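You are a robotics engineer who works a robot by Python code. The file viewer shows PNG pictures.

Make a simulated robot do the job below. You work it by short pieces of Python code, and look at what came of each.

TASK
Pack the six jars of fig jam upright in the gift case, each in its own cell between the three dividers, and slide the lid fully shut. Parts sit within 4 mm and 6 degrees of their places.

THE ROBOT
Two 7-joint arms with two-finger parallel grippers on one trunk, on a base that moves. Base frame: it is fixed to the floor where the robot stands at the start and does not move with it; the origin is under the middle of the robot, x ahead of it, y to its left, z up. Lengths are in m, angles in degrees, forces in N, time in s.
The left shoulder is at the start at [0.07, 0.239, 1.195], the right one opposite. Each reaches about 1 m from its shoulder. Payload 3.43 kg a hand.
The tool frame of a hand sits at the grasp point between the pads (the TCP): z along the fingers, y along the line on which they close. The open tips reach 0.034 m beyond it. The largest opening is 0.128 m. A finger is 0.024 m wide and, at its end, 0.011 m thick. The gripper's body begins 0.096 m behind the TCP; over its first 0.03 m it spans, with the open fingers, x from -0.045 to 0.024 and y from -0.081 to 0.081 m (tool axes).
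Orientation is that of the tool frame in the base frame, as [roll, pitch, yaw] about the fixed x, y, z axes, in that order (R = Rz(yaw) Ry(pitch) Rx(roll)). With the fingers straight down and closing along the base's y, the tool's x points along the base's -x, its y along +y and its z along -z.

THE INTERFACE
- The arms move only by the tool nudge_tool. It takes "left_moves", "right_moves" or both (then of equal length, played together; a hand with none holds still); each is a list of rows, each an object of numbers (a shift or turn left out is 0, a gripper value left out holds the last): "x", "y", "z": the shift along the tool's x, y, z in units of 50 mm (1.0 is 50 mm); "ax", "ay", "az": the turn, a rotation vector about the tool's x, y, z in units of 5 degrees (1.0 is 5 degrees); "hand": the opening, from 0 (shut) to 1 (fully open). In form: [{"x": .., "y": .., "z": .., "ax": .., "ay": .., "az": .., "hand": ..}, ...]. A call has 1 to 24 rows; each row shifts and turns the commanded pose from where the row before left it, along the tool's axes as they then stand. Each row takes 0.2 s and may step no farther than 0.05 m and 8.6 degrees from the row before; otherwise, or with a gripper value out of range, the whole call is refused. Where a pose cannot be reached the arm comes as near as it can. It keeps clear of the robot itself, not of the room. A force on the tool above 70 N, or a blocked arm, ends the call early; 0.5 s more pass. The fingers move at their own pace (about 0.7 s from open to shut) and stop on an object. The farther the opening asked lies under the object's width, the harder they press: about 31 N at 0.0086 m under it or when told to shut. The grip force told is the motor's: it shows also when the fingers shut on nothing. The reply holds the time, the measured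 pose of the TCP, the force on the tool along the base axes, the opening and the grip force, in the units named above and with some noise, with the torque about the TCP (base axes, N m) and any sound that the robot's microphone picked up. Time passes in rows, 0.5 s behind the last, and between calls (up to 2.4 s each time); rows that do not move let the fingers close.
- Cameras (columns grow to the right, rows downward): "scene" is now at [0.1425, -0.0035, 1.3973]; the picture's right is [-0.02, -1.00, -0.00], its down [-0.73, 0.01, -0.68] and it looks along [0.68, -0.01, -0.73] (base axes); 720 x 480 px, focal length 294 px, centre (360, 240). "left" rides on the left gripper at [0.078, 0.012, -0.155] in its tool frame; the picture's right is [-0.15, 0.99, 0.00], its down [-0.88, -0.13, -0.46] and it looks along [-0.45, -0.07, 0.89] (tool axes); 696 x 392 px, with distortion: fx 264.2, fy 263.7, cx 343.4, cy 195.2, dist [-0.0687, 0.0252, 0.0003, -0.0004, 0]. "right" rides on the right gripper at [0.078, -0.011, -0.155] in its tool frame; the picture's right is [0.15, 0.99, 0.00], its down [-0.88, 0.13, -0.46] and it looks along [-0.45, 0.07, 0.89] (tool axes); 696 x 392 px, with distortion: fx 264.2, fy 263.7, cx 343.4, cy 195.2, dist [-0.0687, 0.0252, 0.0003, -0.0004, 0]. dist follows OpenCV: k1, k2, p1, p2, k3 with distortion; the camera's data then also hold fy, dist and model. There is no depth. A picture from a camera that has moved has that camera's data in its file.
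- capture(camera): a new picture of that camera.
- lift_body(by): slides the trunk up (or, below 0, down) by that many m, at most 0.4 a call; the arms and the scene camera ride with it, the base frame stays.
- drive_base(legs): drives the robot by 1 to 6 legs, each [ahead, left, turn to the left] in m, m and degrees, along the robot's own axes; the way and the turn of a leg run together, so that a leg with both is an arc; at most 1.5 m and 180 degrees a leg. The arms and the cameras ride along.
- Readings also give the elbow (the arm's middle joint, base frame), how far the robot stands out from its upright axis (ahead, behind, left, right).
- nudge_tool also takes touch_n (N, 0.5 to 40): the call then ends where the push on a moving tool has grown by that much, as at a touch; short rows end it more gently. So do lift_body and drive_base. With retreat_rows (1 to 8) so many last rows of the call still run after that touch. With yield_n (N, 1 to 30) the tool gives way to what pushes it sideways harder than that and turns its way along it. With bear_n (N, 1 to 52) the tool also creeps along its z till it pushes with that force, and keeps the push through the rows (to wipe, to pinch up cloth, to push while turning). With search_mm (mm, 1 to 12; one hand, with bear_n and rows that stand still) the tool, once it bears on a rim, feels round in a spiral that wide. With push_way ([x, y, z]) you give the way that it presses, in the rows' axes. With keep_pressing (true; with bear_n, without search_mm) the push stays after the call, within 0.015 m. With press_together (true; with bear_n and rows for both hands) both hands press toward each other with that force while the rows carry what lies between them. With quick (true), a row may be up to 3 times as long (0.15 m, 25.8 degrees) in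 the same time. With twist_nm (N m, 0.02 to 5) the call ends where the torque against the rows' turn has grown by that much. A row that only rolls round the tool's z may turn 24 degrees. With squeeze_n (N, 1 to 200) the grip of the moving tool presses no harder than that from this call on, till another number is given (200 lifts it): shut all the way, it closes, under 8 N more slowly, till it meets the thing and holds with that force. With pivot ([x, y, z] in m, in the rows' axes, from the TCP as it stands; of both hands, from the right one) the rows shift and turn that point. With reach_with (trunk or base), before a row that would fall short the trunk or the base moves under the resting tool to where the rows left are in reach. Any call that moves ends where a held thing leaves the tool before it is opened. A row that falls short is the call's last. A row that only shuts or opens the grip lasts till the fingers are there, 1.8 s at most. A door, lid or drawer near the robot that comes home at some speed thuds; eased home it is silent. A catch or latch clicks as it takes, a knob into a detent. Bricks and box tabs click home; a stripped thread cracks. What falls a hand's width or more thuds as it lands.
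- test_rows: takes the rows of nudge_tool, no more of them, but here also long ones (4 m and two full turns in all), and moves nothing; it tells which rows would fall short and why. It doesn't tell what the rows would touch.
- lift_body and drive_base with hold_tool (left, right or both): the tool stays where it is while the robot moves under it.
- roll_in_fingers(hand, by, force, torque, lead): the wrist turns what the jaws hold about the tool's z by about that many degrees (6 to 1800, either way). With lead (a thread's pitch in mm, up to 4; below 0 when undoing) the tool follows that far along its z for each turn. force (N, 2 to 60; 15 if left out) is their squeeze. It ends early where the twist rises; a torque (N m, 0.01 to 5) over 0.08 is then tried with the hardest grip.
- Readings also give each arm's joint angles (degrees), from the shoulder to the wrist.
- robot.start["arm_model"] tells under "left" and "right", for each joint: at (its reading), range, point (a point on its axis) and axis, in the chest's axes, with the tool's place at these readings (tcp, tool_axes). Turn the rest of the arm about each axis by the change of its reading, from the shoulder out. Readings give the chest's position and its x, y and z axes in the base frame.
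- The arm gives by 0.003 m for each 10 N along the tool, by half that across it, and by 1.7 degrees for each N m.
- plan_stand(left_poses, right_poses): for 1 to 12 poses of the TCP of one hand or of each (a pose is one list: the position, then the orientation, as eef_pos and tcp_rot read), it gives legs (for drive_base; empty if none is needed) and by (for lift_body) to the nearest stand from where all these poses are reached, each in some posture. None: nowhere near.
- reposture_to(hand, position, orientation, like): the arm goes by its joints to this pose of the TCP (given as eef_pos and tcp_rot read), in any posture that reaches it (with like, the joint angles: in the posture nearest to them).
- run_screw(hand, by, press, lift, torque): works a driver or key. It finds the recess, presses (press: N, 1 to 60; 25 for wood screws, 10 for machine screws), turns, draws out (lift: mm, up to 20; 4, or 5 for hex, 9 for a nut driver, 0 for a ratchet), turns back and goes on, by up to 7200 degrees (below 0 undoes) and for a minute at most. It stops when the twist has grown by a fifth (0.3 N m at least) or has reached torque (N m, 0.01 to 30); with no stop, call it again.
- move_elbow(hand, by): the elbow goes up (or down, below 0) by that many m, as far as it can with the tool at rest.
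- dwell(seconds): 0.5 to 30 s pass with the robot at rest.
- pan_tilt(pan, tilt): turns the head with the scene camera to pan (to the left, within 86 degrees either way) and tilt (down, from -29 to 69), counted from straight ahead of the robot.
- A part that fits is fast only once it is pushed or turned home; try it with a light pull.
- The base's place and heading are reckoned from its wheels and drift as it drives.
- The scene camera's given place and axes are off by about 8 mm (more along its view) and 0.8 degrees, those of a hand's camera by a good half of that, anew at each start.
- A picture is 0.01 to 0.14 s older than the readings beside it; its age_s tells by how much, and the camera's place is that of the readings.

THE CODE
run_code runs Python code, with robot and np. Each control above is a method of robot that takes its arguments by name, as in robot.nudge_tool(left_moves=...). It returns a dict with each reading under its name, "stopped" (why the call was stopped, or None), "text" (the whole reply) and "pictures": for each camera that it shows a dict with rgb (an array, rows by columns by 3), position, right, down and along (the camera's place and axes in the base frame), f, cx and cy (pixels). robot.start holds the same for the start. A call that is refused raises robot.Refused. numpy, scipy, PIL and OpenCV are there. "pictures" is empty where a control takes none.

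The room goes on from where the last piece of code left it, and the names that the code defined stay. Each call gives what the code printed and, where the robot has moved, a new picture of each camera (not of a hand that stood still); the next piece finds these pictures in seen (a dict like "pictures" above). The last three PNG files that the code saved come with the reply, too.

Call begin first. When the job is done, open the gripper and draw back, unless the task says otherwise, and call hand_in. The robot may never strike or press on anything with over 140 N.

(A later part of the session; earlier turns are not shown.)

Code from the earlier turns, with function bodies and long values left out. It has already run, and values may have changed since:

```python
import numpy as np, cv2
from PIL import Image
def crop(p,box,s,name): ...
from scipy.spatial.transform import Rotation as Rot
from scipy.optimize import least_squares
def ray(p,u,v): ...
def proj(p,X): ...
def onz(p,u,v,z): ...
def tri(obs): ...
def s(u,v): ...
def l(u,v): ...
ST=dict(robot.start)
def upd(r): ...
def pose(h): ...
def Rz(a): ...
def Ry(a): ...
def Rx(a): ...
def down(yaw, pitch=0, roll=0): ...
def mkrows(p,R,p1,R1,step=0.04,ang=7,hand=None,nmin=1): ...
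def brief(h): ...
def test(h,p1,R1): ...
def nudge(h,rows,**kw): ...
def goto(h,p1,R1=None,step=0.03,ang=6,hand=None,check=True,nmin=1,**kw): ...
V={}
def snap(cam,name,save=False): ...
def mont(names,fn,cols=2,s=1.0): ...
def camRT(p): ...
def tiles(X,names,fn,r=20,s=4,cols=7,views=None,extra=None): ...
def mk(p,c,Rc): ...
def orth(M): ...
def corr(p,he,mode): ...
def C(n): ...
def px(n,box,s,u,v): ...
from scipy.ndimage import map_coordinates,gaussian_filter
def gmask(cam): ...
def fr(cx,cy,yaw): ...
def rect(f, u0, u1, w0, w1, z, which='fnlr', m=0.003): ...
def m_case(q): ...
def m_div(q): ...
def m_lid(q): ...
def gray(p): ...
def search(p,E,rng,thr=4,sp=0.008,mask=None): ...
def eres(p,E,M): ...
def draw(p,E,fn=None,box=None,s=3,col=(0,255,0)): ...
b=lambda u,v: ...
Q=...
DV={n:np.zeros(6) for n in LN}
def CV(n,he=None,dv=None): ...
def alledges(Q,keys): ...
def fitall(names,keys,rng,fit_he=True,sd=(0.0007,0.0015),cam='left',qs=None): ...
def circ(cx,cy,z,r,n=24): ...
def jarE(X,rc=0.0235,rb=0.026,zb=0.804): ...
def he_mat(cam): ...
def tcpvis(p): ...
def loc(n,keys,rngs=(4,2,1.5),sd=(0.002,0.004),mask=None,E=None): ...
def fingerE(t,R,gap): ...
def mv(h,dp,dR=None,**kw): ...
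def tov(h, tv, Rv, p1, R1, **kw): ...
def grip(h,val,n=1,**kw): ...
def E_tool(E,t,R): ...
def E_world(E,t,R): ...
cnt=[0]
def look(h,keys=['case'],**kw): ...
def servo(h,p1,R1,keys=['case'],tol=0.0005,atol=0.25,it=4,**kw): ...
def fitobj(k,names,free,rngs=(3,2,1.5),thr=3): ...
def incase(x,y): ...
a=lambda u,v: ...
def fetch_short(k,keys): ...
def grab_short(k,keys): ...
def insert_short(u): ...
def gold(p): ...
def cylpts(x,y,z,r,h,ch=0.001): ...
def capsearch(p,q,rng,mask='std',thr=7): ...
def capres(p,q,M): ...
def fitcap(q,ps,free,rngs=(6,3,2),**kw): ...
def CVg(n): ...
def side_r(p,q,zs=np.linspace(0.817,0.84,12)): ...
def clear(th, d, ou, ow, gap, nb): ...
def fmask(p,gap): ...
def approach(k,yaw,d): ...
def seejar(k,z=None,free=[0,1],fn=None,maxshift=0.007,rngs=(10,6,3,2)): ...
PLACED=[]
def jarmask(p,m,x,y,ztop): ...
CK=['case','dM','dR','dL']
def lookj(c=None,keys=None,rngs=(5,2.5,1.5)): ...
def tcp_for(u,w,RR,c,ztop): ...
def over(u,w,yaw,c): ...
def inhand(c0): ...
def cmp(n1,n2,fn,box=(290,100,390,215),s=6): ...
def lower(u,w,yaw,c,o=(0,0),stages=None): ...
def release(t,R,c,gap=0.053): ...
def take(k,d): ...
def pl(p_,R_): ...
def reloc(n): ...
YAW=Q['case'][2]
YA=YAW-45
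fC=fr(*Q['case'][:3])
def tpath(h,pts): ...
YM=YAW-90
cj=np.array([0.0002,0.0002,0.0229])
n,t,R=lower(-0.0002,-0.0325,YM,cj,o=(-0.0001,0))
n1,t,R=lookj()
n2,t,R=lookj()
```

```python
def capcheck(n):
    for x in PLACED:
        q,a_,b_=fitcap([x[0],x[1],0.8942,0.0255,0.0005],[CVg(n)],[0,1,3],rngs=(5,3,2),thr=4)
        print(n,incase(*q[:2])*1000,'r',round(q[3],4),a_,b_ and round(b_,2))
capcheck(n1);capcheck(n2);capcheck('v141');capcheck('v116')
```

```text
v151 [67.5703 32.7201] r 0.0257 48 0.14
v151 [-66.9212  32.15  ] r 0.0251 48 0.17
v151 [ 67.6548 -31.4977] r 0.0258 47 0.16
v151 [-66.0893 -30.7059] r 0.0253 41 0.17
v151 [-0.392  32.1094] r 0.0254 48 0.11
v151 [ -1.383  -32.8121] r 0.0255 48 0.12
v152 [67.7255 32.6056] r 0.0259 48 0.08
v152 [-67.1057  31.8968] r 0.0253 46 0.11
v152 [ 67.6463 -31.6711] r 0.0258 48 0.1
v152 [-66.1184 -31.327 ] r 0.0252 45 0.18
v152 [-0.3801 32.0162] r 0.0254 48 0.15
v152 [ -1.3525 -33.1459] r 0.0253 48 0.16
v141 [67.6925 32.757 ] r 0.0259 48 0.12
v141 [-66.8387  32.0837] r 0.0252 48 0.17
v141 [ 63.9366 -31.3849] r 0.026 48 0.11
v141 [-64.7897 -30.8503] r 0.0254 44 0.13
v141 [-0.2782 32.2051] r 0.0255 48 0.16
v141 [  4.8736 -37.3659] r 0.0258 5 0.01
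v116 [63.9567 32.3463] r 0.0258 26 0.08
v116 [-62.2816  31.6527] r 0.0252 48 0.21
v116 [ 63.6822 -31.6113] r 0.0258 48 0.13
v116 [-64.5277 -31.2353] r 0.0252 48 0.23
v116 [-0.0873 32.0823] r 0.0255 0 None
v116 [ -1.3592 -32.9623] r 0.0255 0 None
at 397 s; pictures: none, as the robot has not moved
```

```python
f0=fr(0.6053,-0.1111,12.6622)
def prof_img(p,fun,a_rng,b_rng,res=0.0002):
    A=np.arange(*a_rng,res);B=np.arange(*b_rng,res)[::-1]
    o=fun(0,0);ea=fun(1,0)-o;eb=fun(0,1)-o
    X=o+A[None,:,None]*ea+B[:,None,None]*eb
    uv=proj(p,X.reshape(-1,3)).reshape(len(B),len(A),2).astype(np.float32)
    im=cv2.remap(p['rgb'],uv[...,0],uv[...,1],cv2.INTER_CUBIC)
    return im,A,B
def ticks(im,B,every=0.005):
    im=im.copy()
    for z in np.arange(np.ceil(B.min()/every)*every,B.max(),every):
        y=int(np.argmin(abs(B-z)));cv2.line(im,(0,y),(14,y),(0,255,0),1);cv2.putText(im,'%.0f'%(z*1000),(16,y+4),0,0.4,(0,255,255),1)
    return im
out=[]
for n in ['L11','L1','G1','L3']:
    im,A,B=prof_img(CV(n),lambda a,b:f0(a,-0.0625,b),(-0.115,0.105),(0.885,0.92));out.append(ticks(im,B))
    pr=im[:,250:700].astype(float).mean((1,2));d=np.gradient(gaussian_filter(pr,1));
    from scipy.signal import find_peaks
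    print(n,[(round(B[i]*1000,1),round(d[i],1)) for i in find_peaks(abs(d),height=0.8)[0]])
Image.fromarray(np.vstack(out)).save('a.png')
goto('right',[0.60,-0.42,1.05],down(YA))
crop(snap('scene','S2'),(70,240,400,380),4,'b.png')
crop(V['L10'],(130,160,310,285),6,'c.png')
```

```text
L11 [(np.float64(919.8), np.float64(4.0)), (np.float64(918.8), np.float64(-1.0)), (np.float64(910.4), np.float64(-10.7)), (np.float64(904.4), np.float64(-9.4)), (np.float64(902.6), np.float64(2.5)), (np.float64(897.8), np.float64(5.3))]
L1 [(np.float64(918.8), np.float64(14.0)), (np.float64(917.0), np.float64(-1.0)), (np.float64(910.4), np.float64(-10.8)), (np.float64(904.2), np.float64(-9.4)), (np.float64(902.2), np.float64(3.6)), (np.float64(897.8), np.float64(6.1))]
G1 [(np.float64(916.2), np.float64(1.2)), (np.float64(910.2), np.float64(-1.7)), (np.float64(904.4), np.float64(-2.7)), (np.float64(900.8), np.float64(1.2)), (np.float64(897.6), np.float64(3.2))]
L3 [(np.float64(919.6), np.float64(12.6)), (np.float64(917.8), np.float64(-1.0)), (np.float64(910.4), np.float64(-9.9)), (np.float64(904.4), np.float64(-8.7)), (np.float64(902.2), np.float64(3.0)), (np.float64(897.8), np.float64(5.6))]
at 401 s; pictures: scene, right, a.png, b.png, c.png
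```

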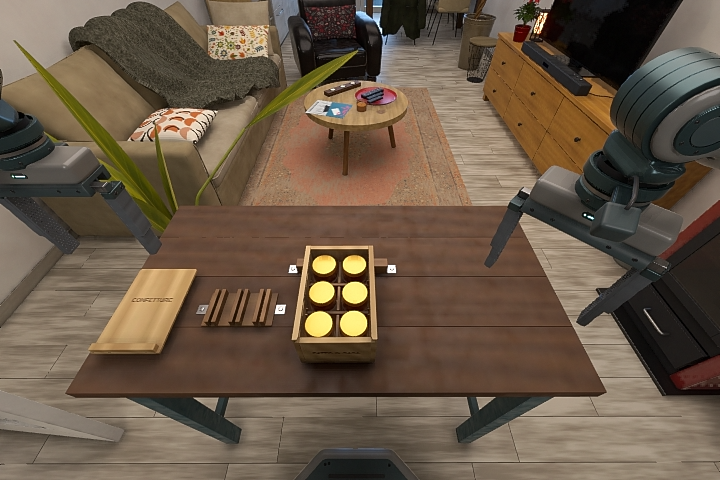

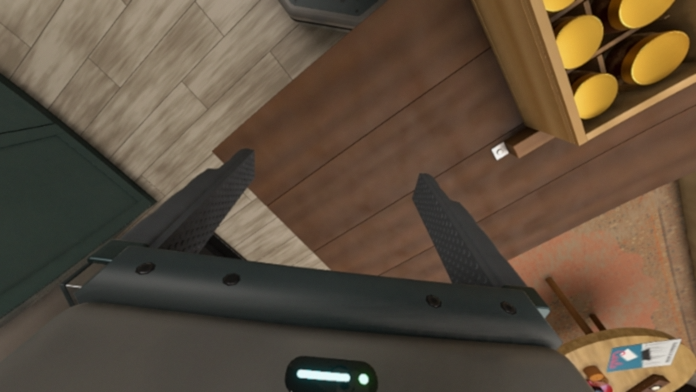

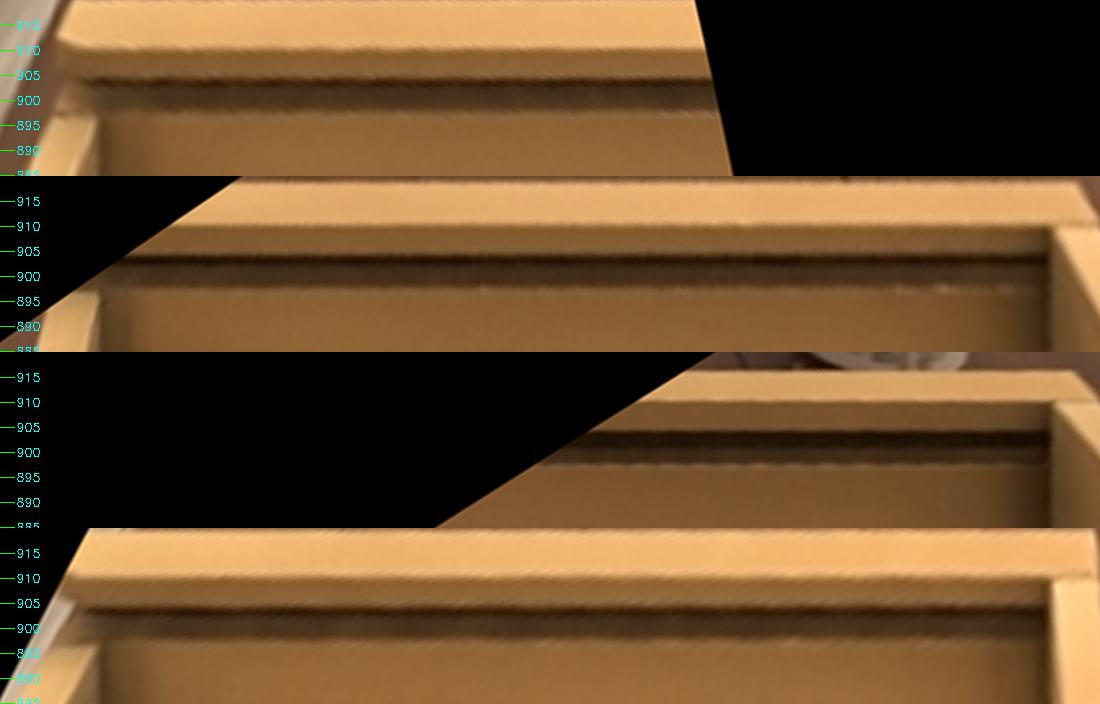

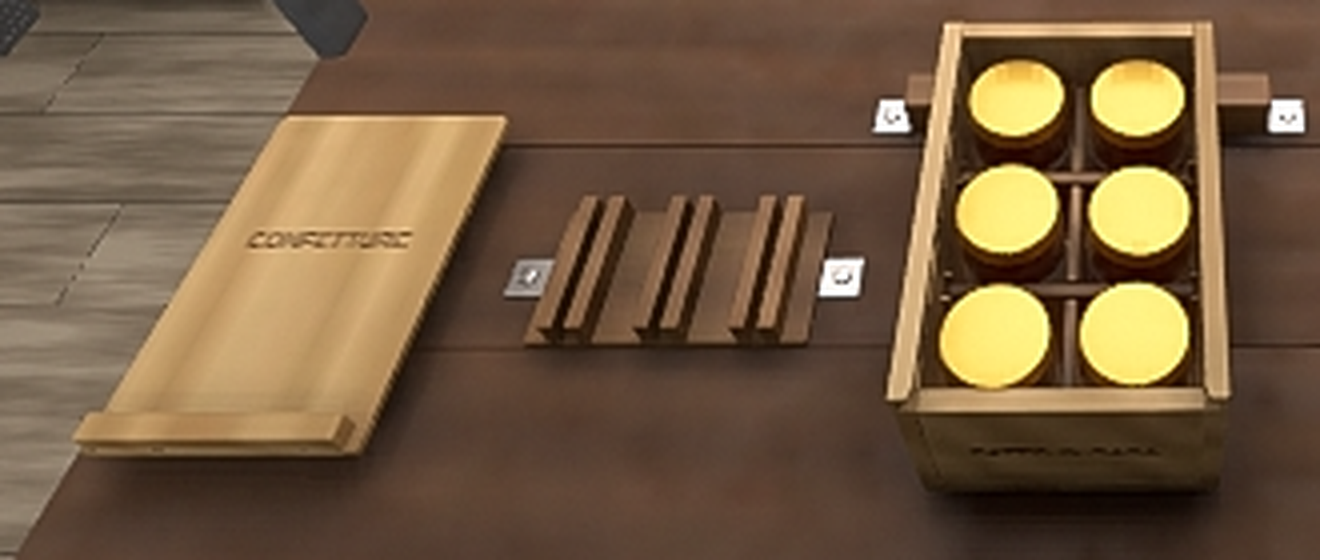

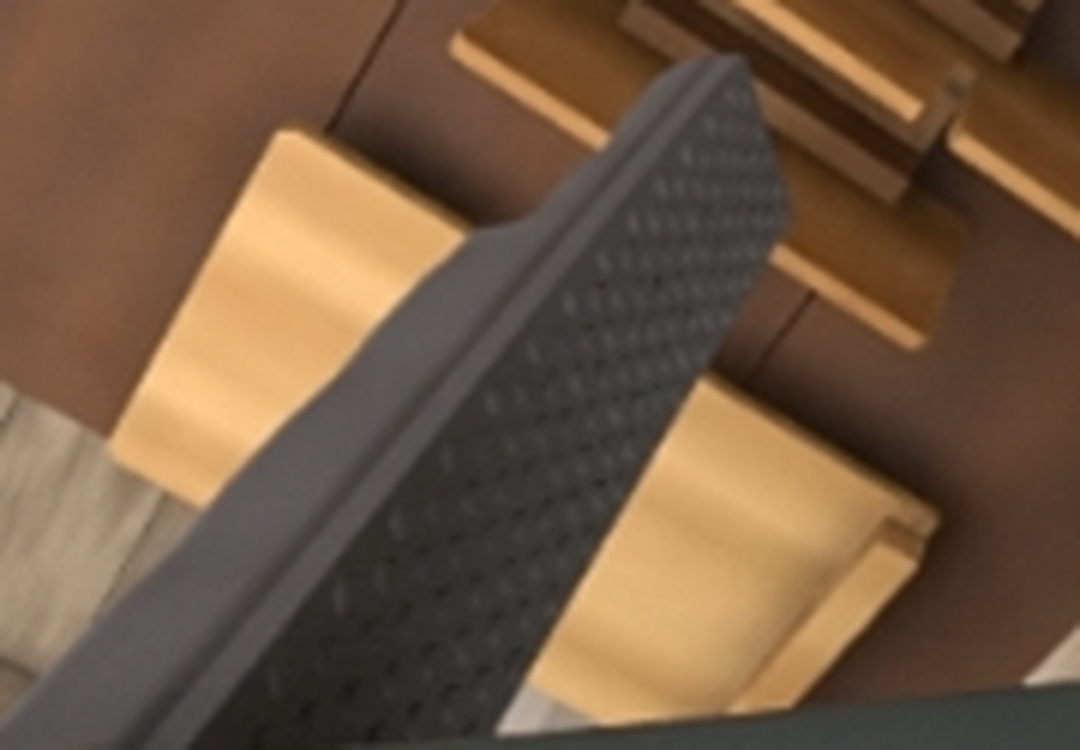

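```python
ims=[]
for n in ['L12','R6','v116','v134']:
    ims.append(draw(CV(n),circ(-0.08,-0.18,0.0,0.36,36),None,None,1))
Image.fromarray(np.vstack([np.hstack(ims[:2]),np.hstack(ims[2:])])).save('a.png')
print(Q['lid'],Q['case'])
fL=fr(*Q['lid'][:3]);RL=down(YAW+90)
poses=[pl(fL(-0.093,0,z),RL) for z in(0.86,0.96)]+[pl(fC(u,0,0.938),RL) for u in(-0.31,-0.2,-0.09)]
print(poses);print(robot.plan_stand(left_poses=poses)['text'])
```

```text
[ 0.5207  0.2904 12.7711  0.1993  0.1335  0.8258  0.0134  0.1231  0.8395] [ 0.6063 -0.111  12.7394  0.21    0.1453  0.0101  0.9103  0.8964  0.0099]
[[0.4299626743100529, 0.2698302148591133, 0.86, 180.0, 0.0, -77.26060921460395], [0.4299626743100529, 0.2698302148591133, 0.96, 180.0, 0.0, -77.26060921460395], [0.30397820302585177, -0.17938075331304293, 0.938, 180.0, 0.0, -77.26060921460395], [0.41127035165859493, -0.1551239018733087, 0.938, 180.0, 0.0, -77.26060921460395], [0.5185625002913382, -0.13086705043357452, 0.938, 180.0, 0.0, -77.26060921460395]]
legs: [[-0.075, 0.075, 0.0]]
by: 0.1
at 401 s; pictures: scene, a.png
```

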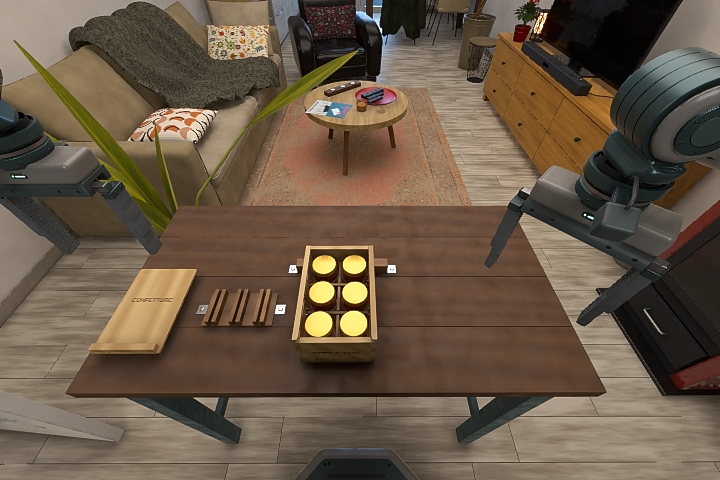

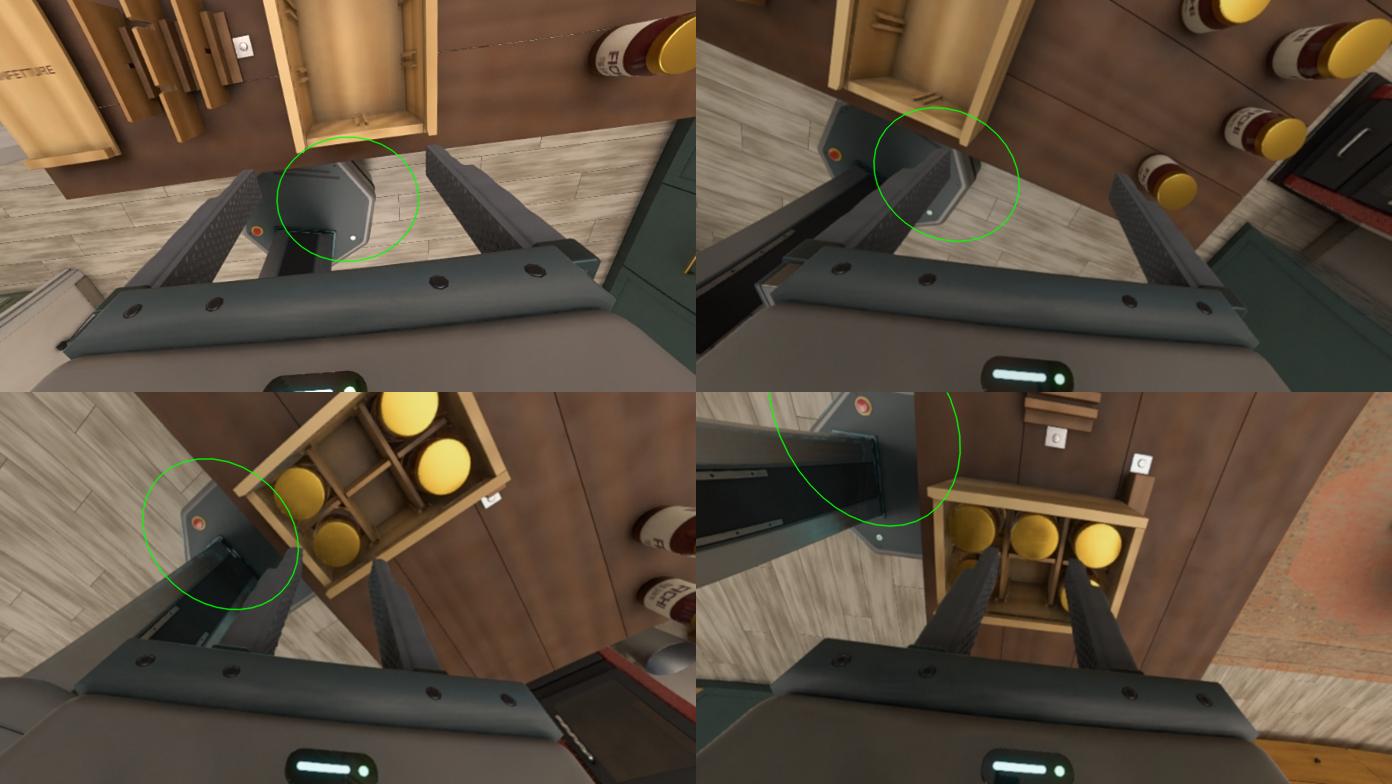

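```python
r=upd(robot.drive_base(legs=[[-0.23,0.10,0]]));print(r['text'])
goto('left',[0.50,0.10,1.0],down(YAW))
cnt[0]+=1;n='v%d'%cnt[0];snap('left',n)
loc(n,['case','lid'],rngs=(10,6,3,1.5),sd=(0.01,0.01));reloc(n)
n,t,R=look('left',['case','lid'])
draw(CV(n),alledges(Q,['case','lid']),'a.png',(0,0,696,280),2)
YAW=Q['case'][2];fC=fr(*Q['case'][:3]);fL=fr(*Q['lid'][:3]);RL=down(YAW+90)
tpath('left',[(fL(-0.093,0,0.96),RL),(fL(-0.093,0,0.86),RL),(fL(-0.093,0,0.94),RL),(fC(-0.32,0.2,0.94),RL),(fC(-0.32,0,0.94),RL),(fC(-0.2,0,0.938),RL),(fC(-0.09,0,0.938),RL)])
```

```text
time_s: 402.9
left_eef_pos: [0.2788, 0.29, 1.0495]
left_tcp_rot: [-179.8, 0.0, -167.7]
left_contact_force: [-0.2, -0.4, -0.2]
left_ft_torque: [0.01, -0.03, 0.0]
left_finger_gap: 0.1277
left_gripper_force: 0.1
left_joint angles: [82.2, 71.9, -65.5, 123.7, -82.5, 105.3, -127.7]
left_elbow: [0.0086, 0.4749, 1.1931]
right_eef_pos: [0.3463, -0.3751, 1.0509]
right_tcp_rot: [180.0, 0.2, 147.3]
right_contact_force: [-0.3, -0.2, 0.3]
right_ft_torque: [-0.03, -0.02, 0.01]
right_finger_gap: 0.1279
right_gripper_force: 0.1
right_joint angles: [92.4, 59.0, -74.1, 142.2, -75.3, 100.0, -50.5]
right_elbow: [0.353, -0.7102, 1.2225]
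trunk travel left (down, up): [-0.682, 0.258]
robot x, y, heading: [-0.0839, -0.1986, 12.4]
stands out: [0.512, 0.299, 0.718, 0.664]
chest position: [-0.0814, -0.1973, 1.2024]
chest axes: [[0.9773, 0.212, -0.0021], [-0.212, 0.9773, -0.0007], [0.0019, 0.0011, 1.0]]
head pan, tilt: [0.1, 47.9]
v153 n 239 med 0.12 dv [1.2373 3.2117 0.8918] [0.0858 0.0299 0.2406] 
  tcpvis [0.502  0.1056 1.0007] [ 179.9121   -0.1066 -167.1096] minus reading [1.1549 4.6258 0.783 ]
case now [ 0.6042 -0.115  12.4988]
v154 n 239 med 0.12 dv [-0.0593  0.055   0.8576] [0.0792 0.0196 0.0024] 
  tcpvis [0.5007 0.1021 1.0007] [ 179.9207   -0.0982 -167.3478] minus reading [-0.0965  1.1382  0.7615]
every row is in reach
at 406 s; pictures: scene, right, left, a.png
```

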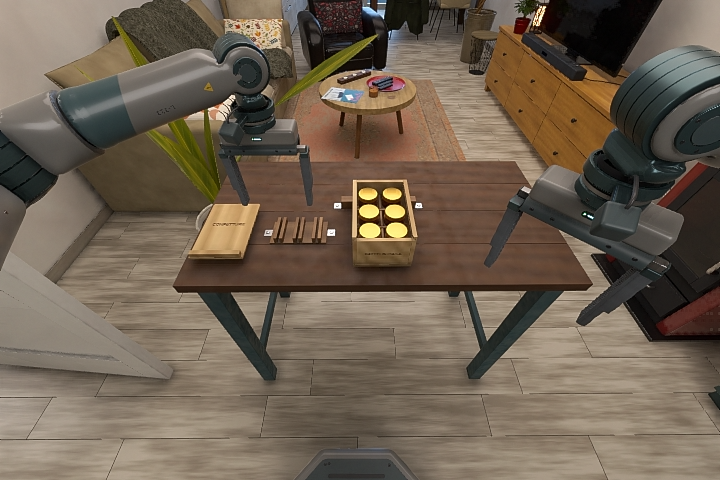

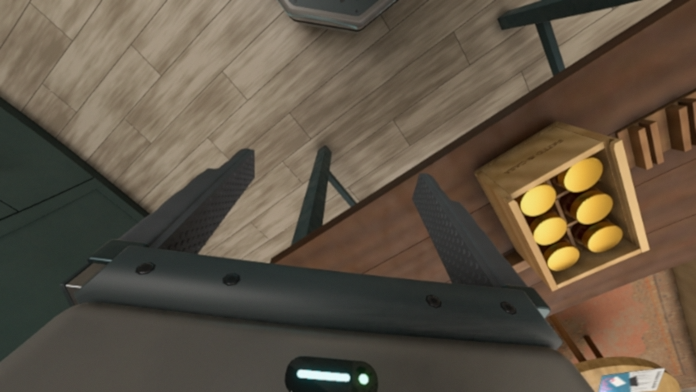

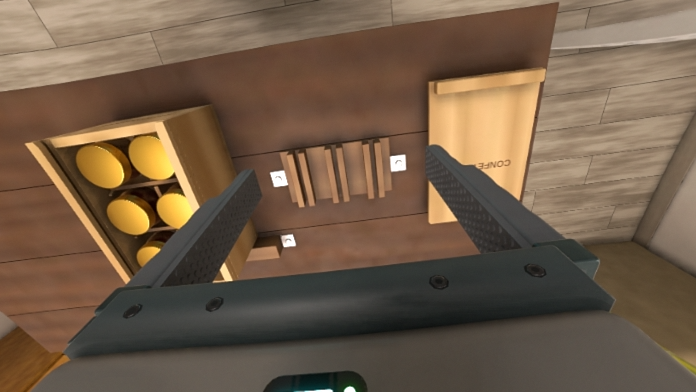

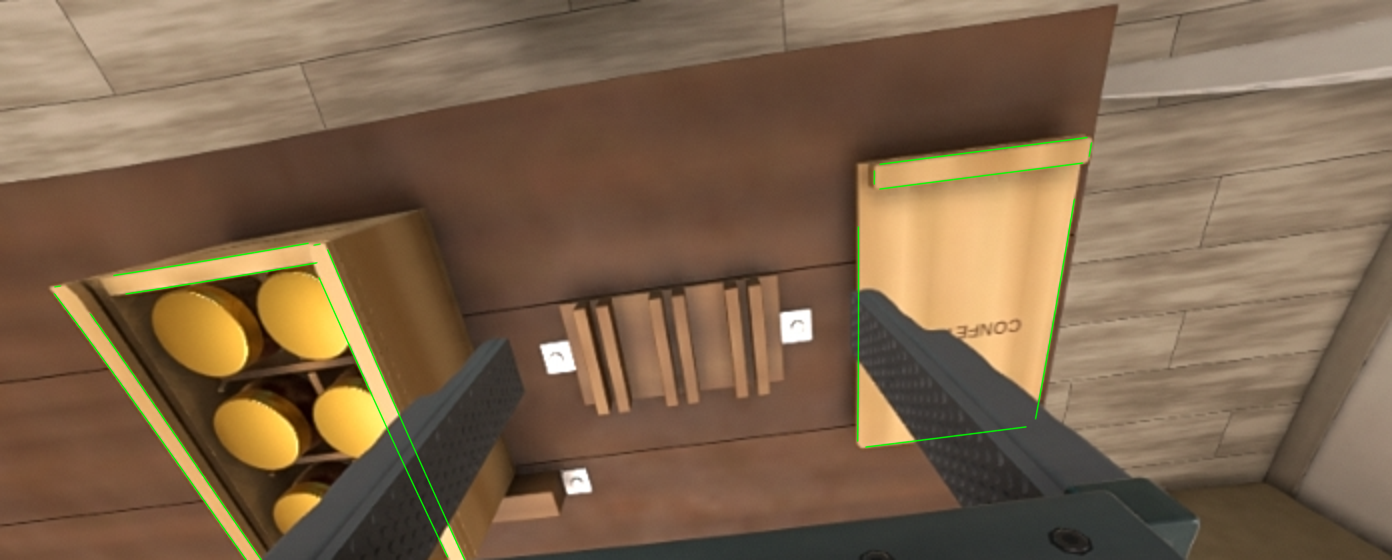

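```python
names=[]
for pp,RR in [(fL(-0.03,-0.02,0.93),down(YAW+90)),(fL(-0.04,-0.01,0.90),down(YAW+90,25)),(fL(-0.06,0.0,0.92),down(YAW+30,10))]:
    goto('left',pp,RR,ang=7);n,t,R=look('left',['lid']);names.append(n)
crop(V[names[0]],(100,0,560,260),3,'a.png');crop(V[names[1]],(100,0,560,260),3,'b.png');crop(V[names[2]],(150,0,560,260),3,'c.png')
```

```text
v155 n 124 med 0.07 dv [-0.4876 -0.2651  0.212 ] [0.0854 0.1083 0.0164] 
  tcpvis [0.4959 0.2625 0.9285] [179.8661   0.0732 -77.3888] minus reading [ 0.4382  0.1242 -1.4687]
v156 n 124 med 0.10 dv [-0.0947  1.2714 -0.3617] [0.1316 0.1386 0.0565] 
  tcpvis [0.4854 0.2685 0.8991] [-179.9598   25.3672  -77.7468] minus reading [ 0.1946  0.2549 -0.4217]
v157 n 116 med 0.12 dv [0.8684 1.4298 0.7397] [0.098  0.1916 0.0958] 
  tcpvis [0.4618 0.2744 0.9199] [ 179.773     9.802  -137.3533] minus reading [0.7024 2.0131 0.1526]
at 413 s; pictures: scene, left, a.png, b.png, c.png
```

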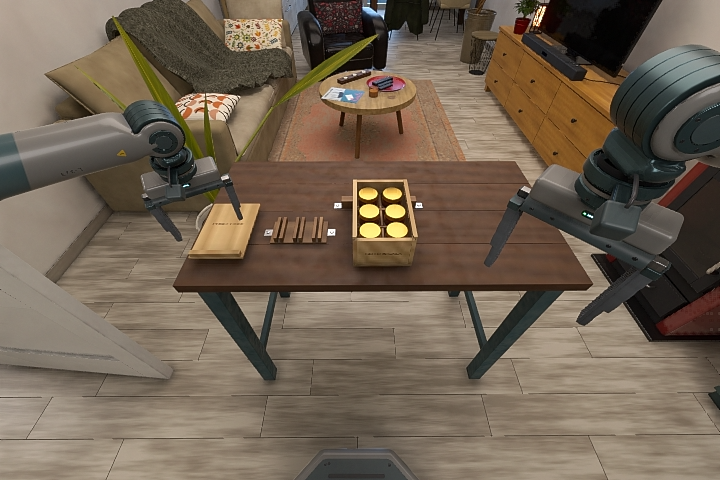

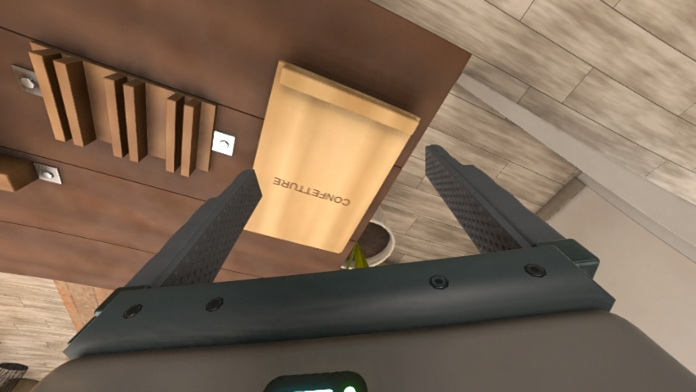

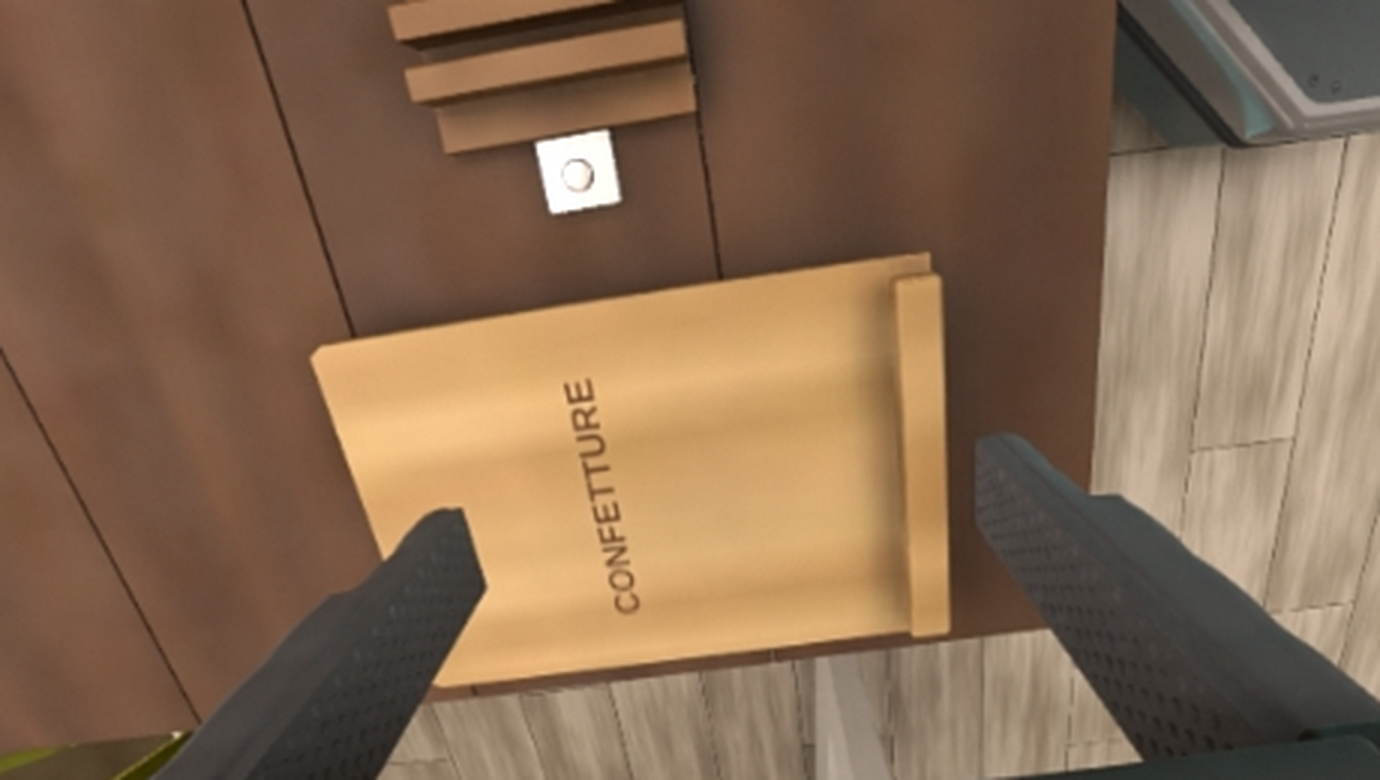

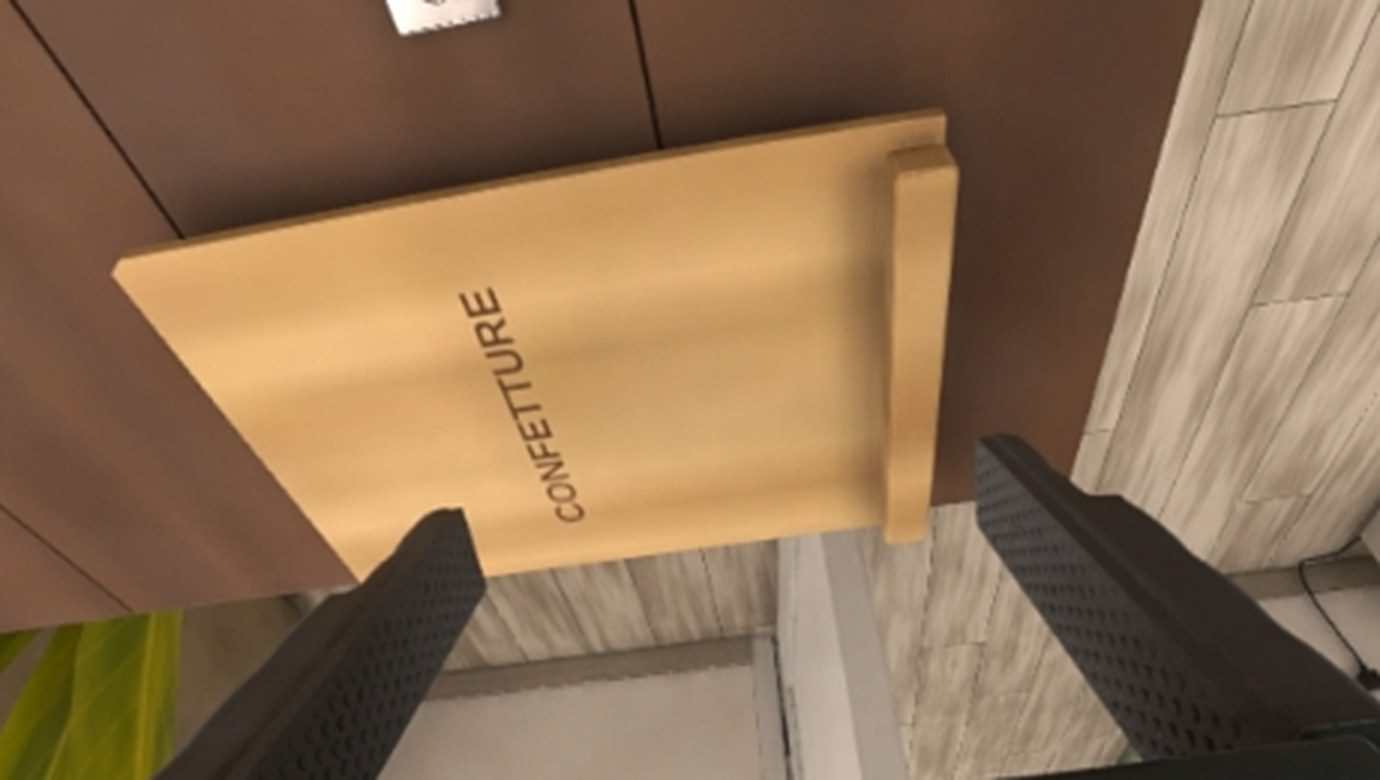

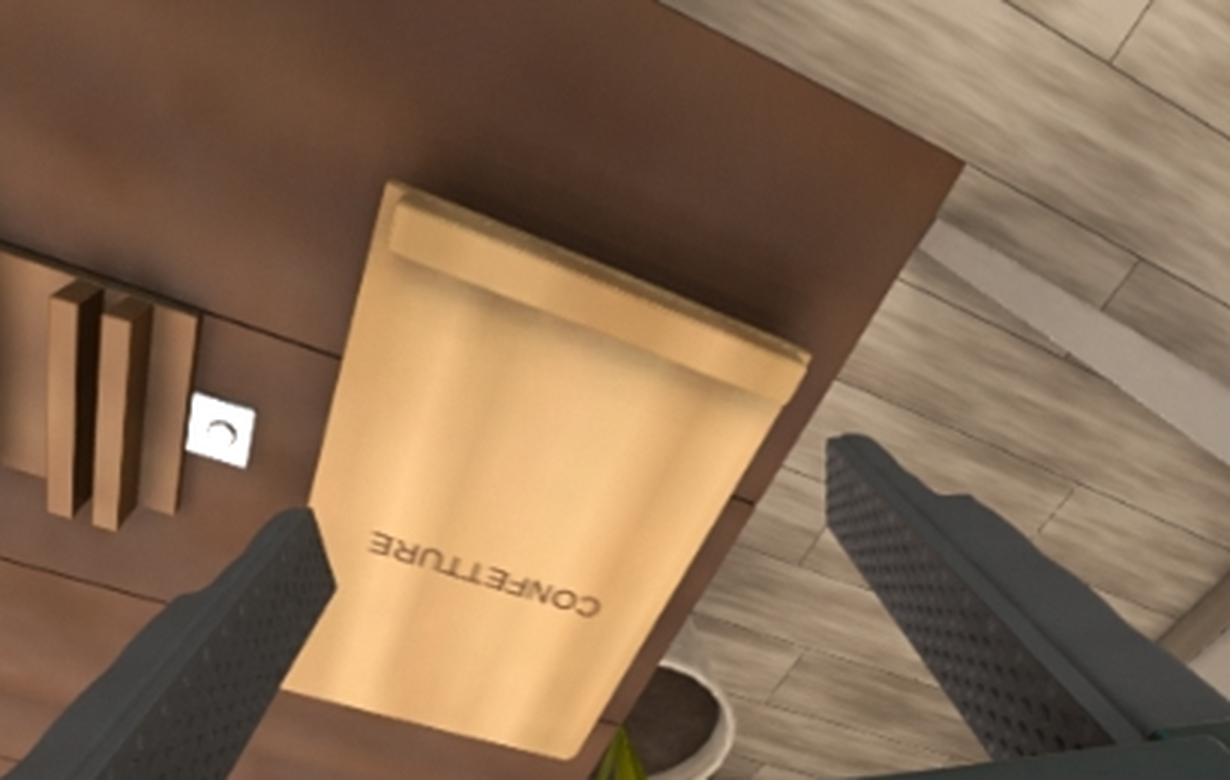

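```python
fitobj('lid',names+['v154'],[0,1,2,3,4,6,7,8],rngs=(2,1.5),thr=3)
q=Q['lid'];fL=fr(*q[:3])
im,A,B=prof_img(CV(names[1]),lambda a,b:fL(a,-q[4]/2,b),(-0.11,0.11),(0.81,0.835))
pr=im[:,150:600].astype(float).mean((1,2));d=np.gradient(gaussian_filter(pr,1))
print([(round(B[i]*1000,1),round(d[i],1)) for i in find_peaks(abs(d),height=0.8)[0]])
Image.fromarray(ticks(im,B)).save('b.png')
draw(CV(names[0]),m_lid(q),'a.png',(180,50,460,250),4.5)
```

```text
lid [ 0.5203  0.2868 12.5057  0.1994  0.1335  0.8258  0.0131  0.123   0.8394] n 574 med 0.10
[(np.float64(825.8), np.float64(-5.7)), (np.float64(821.4), np.float64(-4.1))]
at 413 s; pictures: b.png, a.png
```

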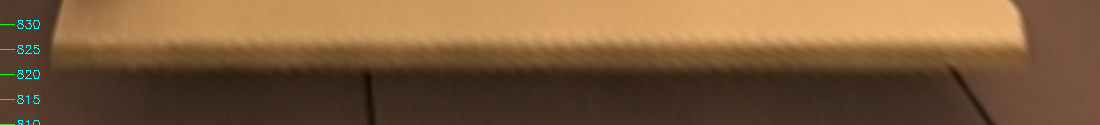

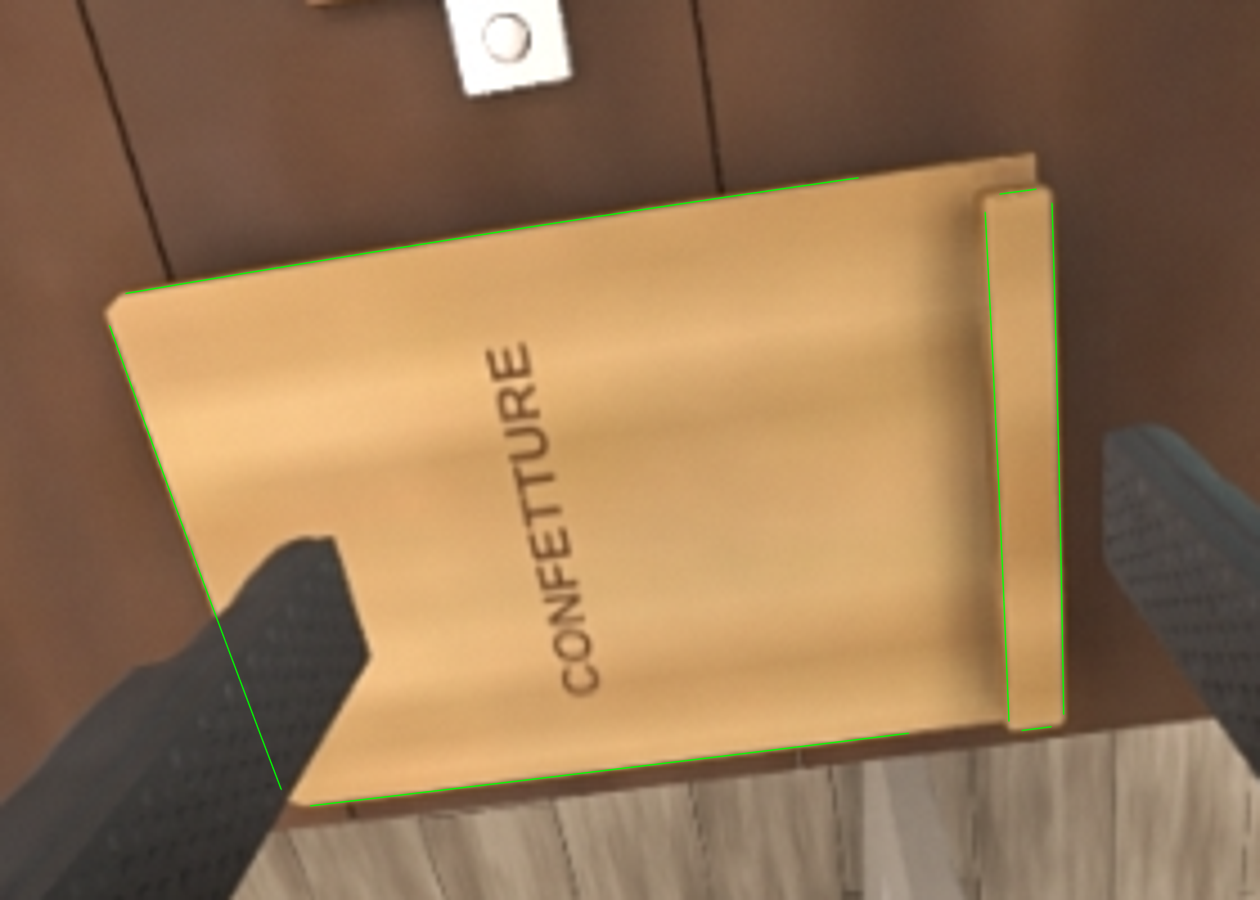

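```python
q=Q['lid'];RL=down(q[2]+90);uh=-q[3]/2+q[6]/2
goto('left',fL(uh,0,0.93),RL,hand=0.28,ang=7)
def lookl(keys,rngs=(4,2,1.5),extra=None):
    cnt[0]+=1;n='v%d'%cnt[0];snap('left',n);m=fmask(CV(n),ST['left_finger_gap'])
    if extra is not None:m=extra(CV(n),m)
    return (n,)+loc(n,keys,mask=m,rngs=rngs)
n,t,R=lookl(['lid'])
tov('left',t,R,fL(uh,0,0.885),RL,step=0.01,touch_n=4)
n,t,R=lookl(['lid']);assert np.linalg.norm(DV[n][:3])<0.004
tov('left',t,R,fL(uh,0,0.864),RL,step=0.004,touch_n=3);brief('left')
for i in range(4):
    n,t,R=lookl(['lid']);e=fL(uh,0,0.8608)-t;a=Rot.from_matrix(RL@R.T).as_rotvec(degrees=True);print(e*1000,a)
    if np.linalg.norm(e[:2])<0.0008 and abs(e[2])<0.0006 or i==3:break
    mv('left',e*0.8,Rot.from_rotvec(a*0.5,degrees=True).as_matrix(),step=0.002,touch_n=3);brief('left')
draw(CV(n),m_lid(q)+fingerE(t,R,ST['left_finger_gap']),'a.png',(60,0,460,280),3.3)
```

```text
v158 n 123 med 0.16 dv [ 1.5411  0.0886 -0.8128] [0.0343 0.0779 0.0447] 
  tcpvis [0.4301 0.2678 0.9297] [-179.8679    0.4087  -77.5786] minus reading [ 1.7371  0.4476 -0.5833]
v159 n 121 med 0.17 dv [ 1.7501  0.7102 -0.9848] [0.0973 0.1449 0.1085] 
  tcpvis [0.4295 0.2674 0.8855] [179.979   -0.1551 -77.6395] minus reading [ 0.9544  0.0865 -0.6521]
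left p [0.4289 0.267  0.8657] rot [-179.8, -0.3, -77.1] F [0.2, -0.5, -0.6] T [0.02, 0.0, 0.01] gap 0.0362 g 0.1 stop None
v160 n 121 med 0.15 dv [-0.381   0.0568 -1.024 ] [ 0.0681  0.1992 -0.0241] 
  tcpvis [0.4292 0.2668 0.8647] [179.9534  -0.1981 -77.1105] minus reading [ 0.2645 -0.1547 -0.9545]
[ 0.2438 -0.2178 -3.9455] [ 0.2035 -0.002  -0.3837]
left p [0.4296 0.2656 0.8601] rot [-179.9, -0.2, -77.7] F [-0.1, 0.9, -0.2] T [-0.02, -0.03, 0.04] gap 0.0362 g 0.1 stop None
v161 n 117 med 0.15 dv [ 0.26    0.197  -0.1377] [0.0984 0.1309 0.1025] 
  tcpvis [0.4293 0.2662 0.8609] [179.9293  -0.2209 -77.6055] minus reading [-0.276   0.5652  0.7978]
[ 0.0843  0.4622 -0.0978] [ 0.2309 -0.0214  0.1113]
at 420 s; pictures: scene, left, a.png
```

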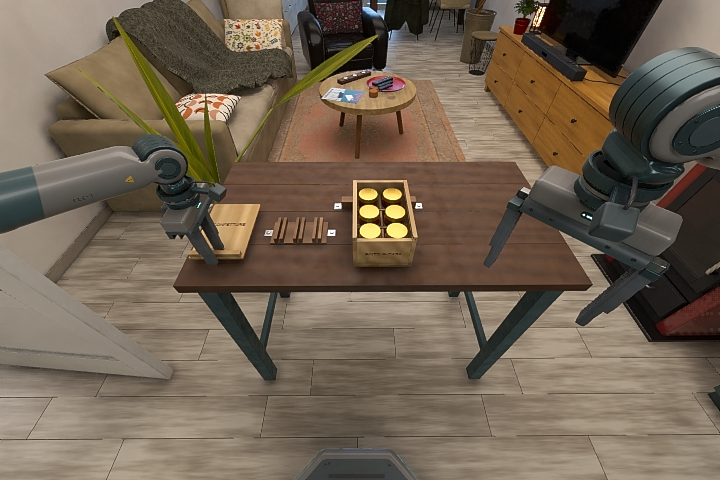

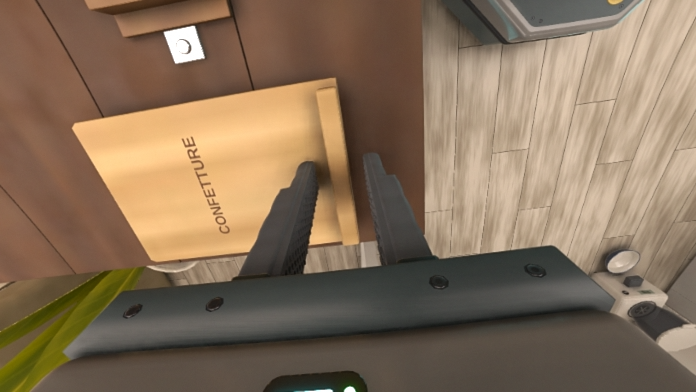

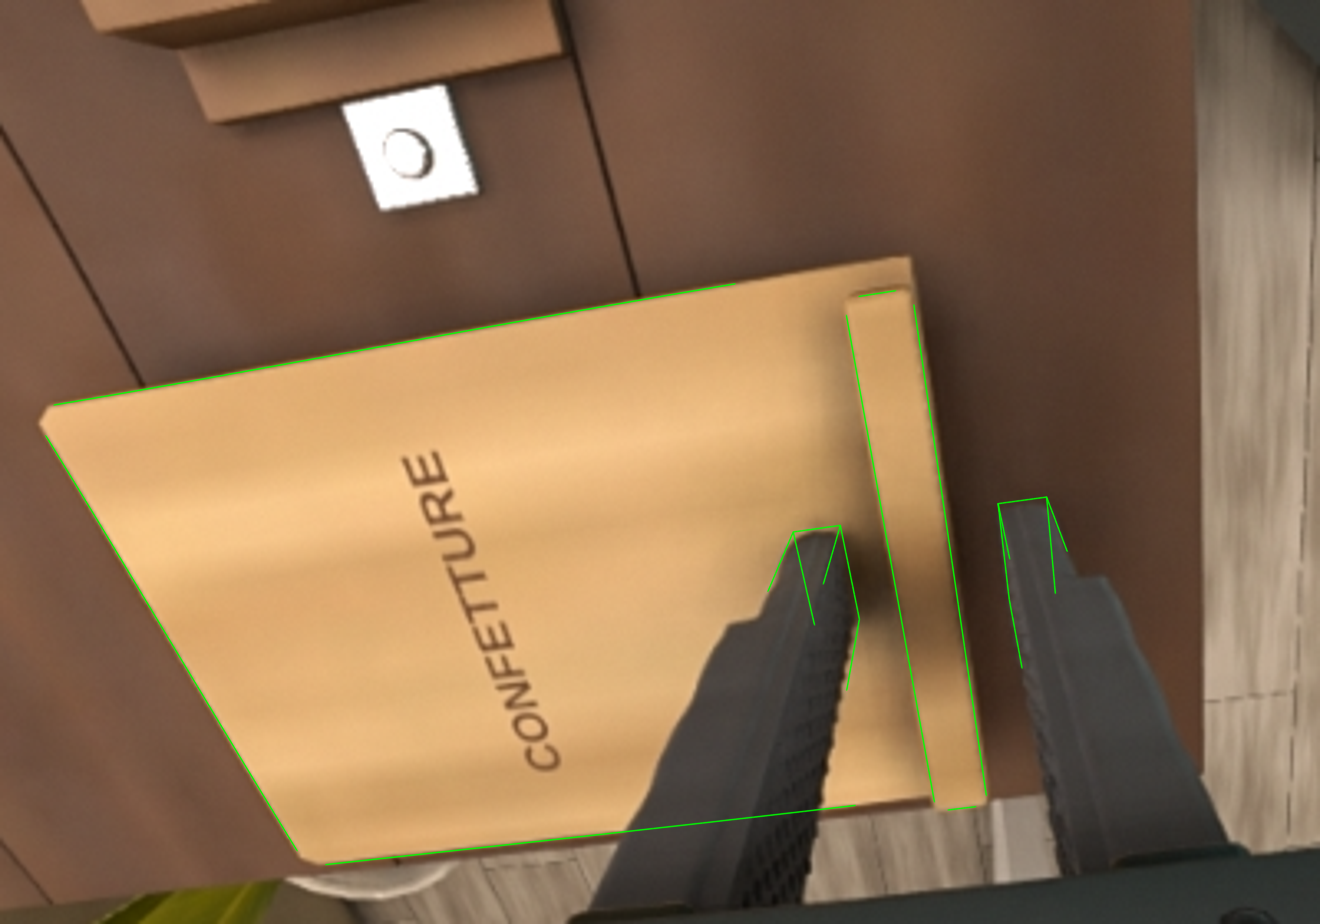

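```python
def lidE_local():
    q=Q['lid'].copy();z=q[5];q[0:3]=0;q[8]-=z;q[5]=0
    return m_lid(q)
def fitlid(n,lt,lR,rngs=(5,2.5,1.5),E=None,mask=None):
    # lid pose (lt,lR) in the tool frame; origin: middle of the top face
    p=CV(n,None,np.zeros(6));t,R=tcpvis(p);E0=E or lidE_local();m=fmask(p,ST['left_finger_gap']) if mask is None else mask
    x=np.zeros(6)
    def Ew(x):return E_world(E0,t+R@(lt+x[:3]),R@lR@Rot.from_rotvec(x[3:]).as_matrix())
    for rng in rngs:
        M=search(p,Ew(x),rng,sp=0.004,mask=m)
        def res(x):
            r=eres(p,Ew(x),M)/.4
            return np.r_[np.sign(r)*np.sqrt(2*np.log1p(r*r/2))*.5,x[:3]/0.004,x[3:]/0.04]
        x=least_squares(res,x,x_scale='jac').x
    r=eres(p,Ew(x),M);lt2=lt+x[:3];lR2=lR@Rot.from_rotvec(x[3:]).as_matrix()
    print('lid in tool',lt2*1000,'rot vs nominal',Rot.from_matrix(lR0.T@lR2).as_rotvec(degrees=True),'n',len(r),'med %.2f'%np.median(abs(r)))
    draw(p,Ew(x),'a.png',(60,0,460,280),3.3)
    return lt2,lR2
lR0=down(90).T
lt=R.T@(fL(0,0,q[5])-t);lR=R.T@Rz(q[2])
grip('left',0.15);grip('left',0.0);brief('left')
snap('left','K1');lt,lR=fitlid('K1',lt,lR)
mv('left',[0,0,0.02],step=0.003,touch_n=8);brief('left')
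snap('left','K2');lt,lR=fitlid('K2',lt,lR)
upd(robot.dwell(seconds=2));brief('left')
snap('left','K3');lt,lR=fitlid('K3',lt,lR)
```

```text
left p [0.4296 0.2651 0.8601] rot [-180.0, -0.4, -77.6] F [0.8, -0.2, 0.1] T [0.06, 0.02, -0.01] gap 0.0132 g 30.8 stop None
lid in tool [ -1.2046 -93.4971  35.0738] rot vs nominal [ 0.2405 -0.3125 -0.0344] n 125 med 0.09
left p [0.4287 0.2652 0.8821] rot [180.0, -0.3, -77.6] F [-0.1, 0.3, -0.5] T [-0.01, 0.07, 0.03] gap 0.0131 g 31.1 stop None
lid in tool [ -1.1166 -93.5925  35.3214] rot vs nominal [ 0.2448 -0.3744 -0.0798] n 122 med 0.10
left p [0.4285 0.2653 0.8821] rot [180.0, -0.3, -77.6] F [-0.9, 0.5, -1.4] T [-0.03, 0.03, -0.01] gap 0.0131 g 30.9 stop None
lid in tool [ -1.0636 -93.6193  35.378 ] rot vs nominal [ 0.2725 -0.353  -0.1001] n 121 med 0.10
at 426 s; pictures: scene, left, a.png
```

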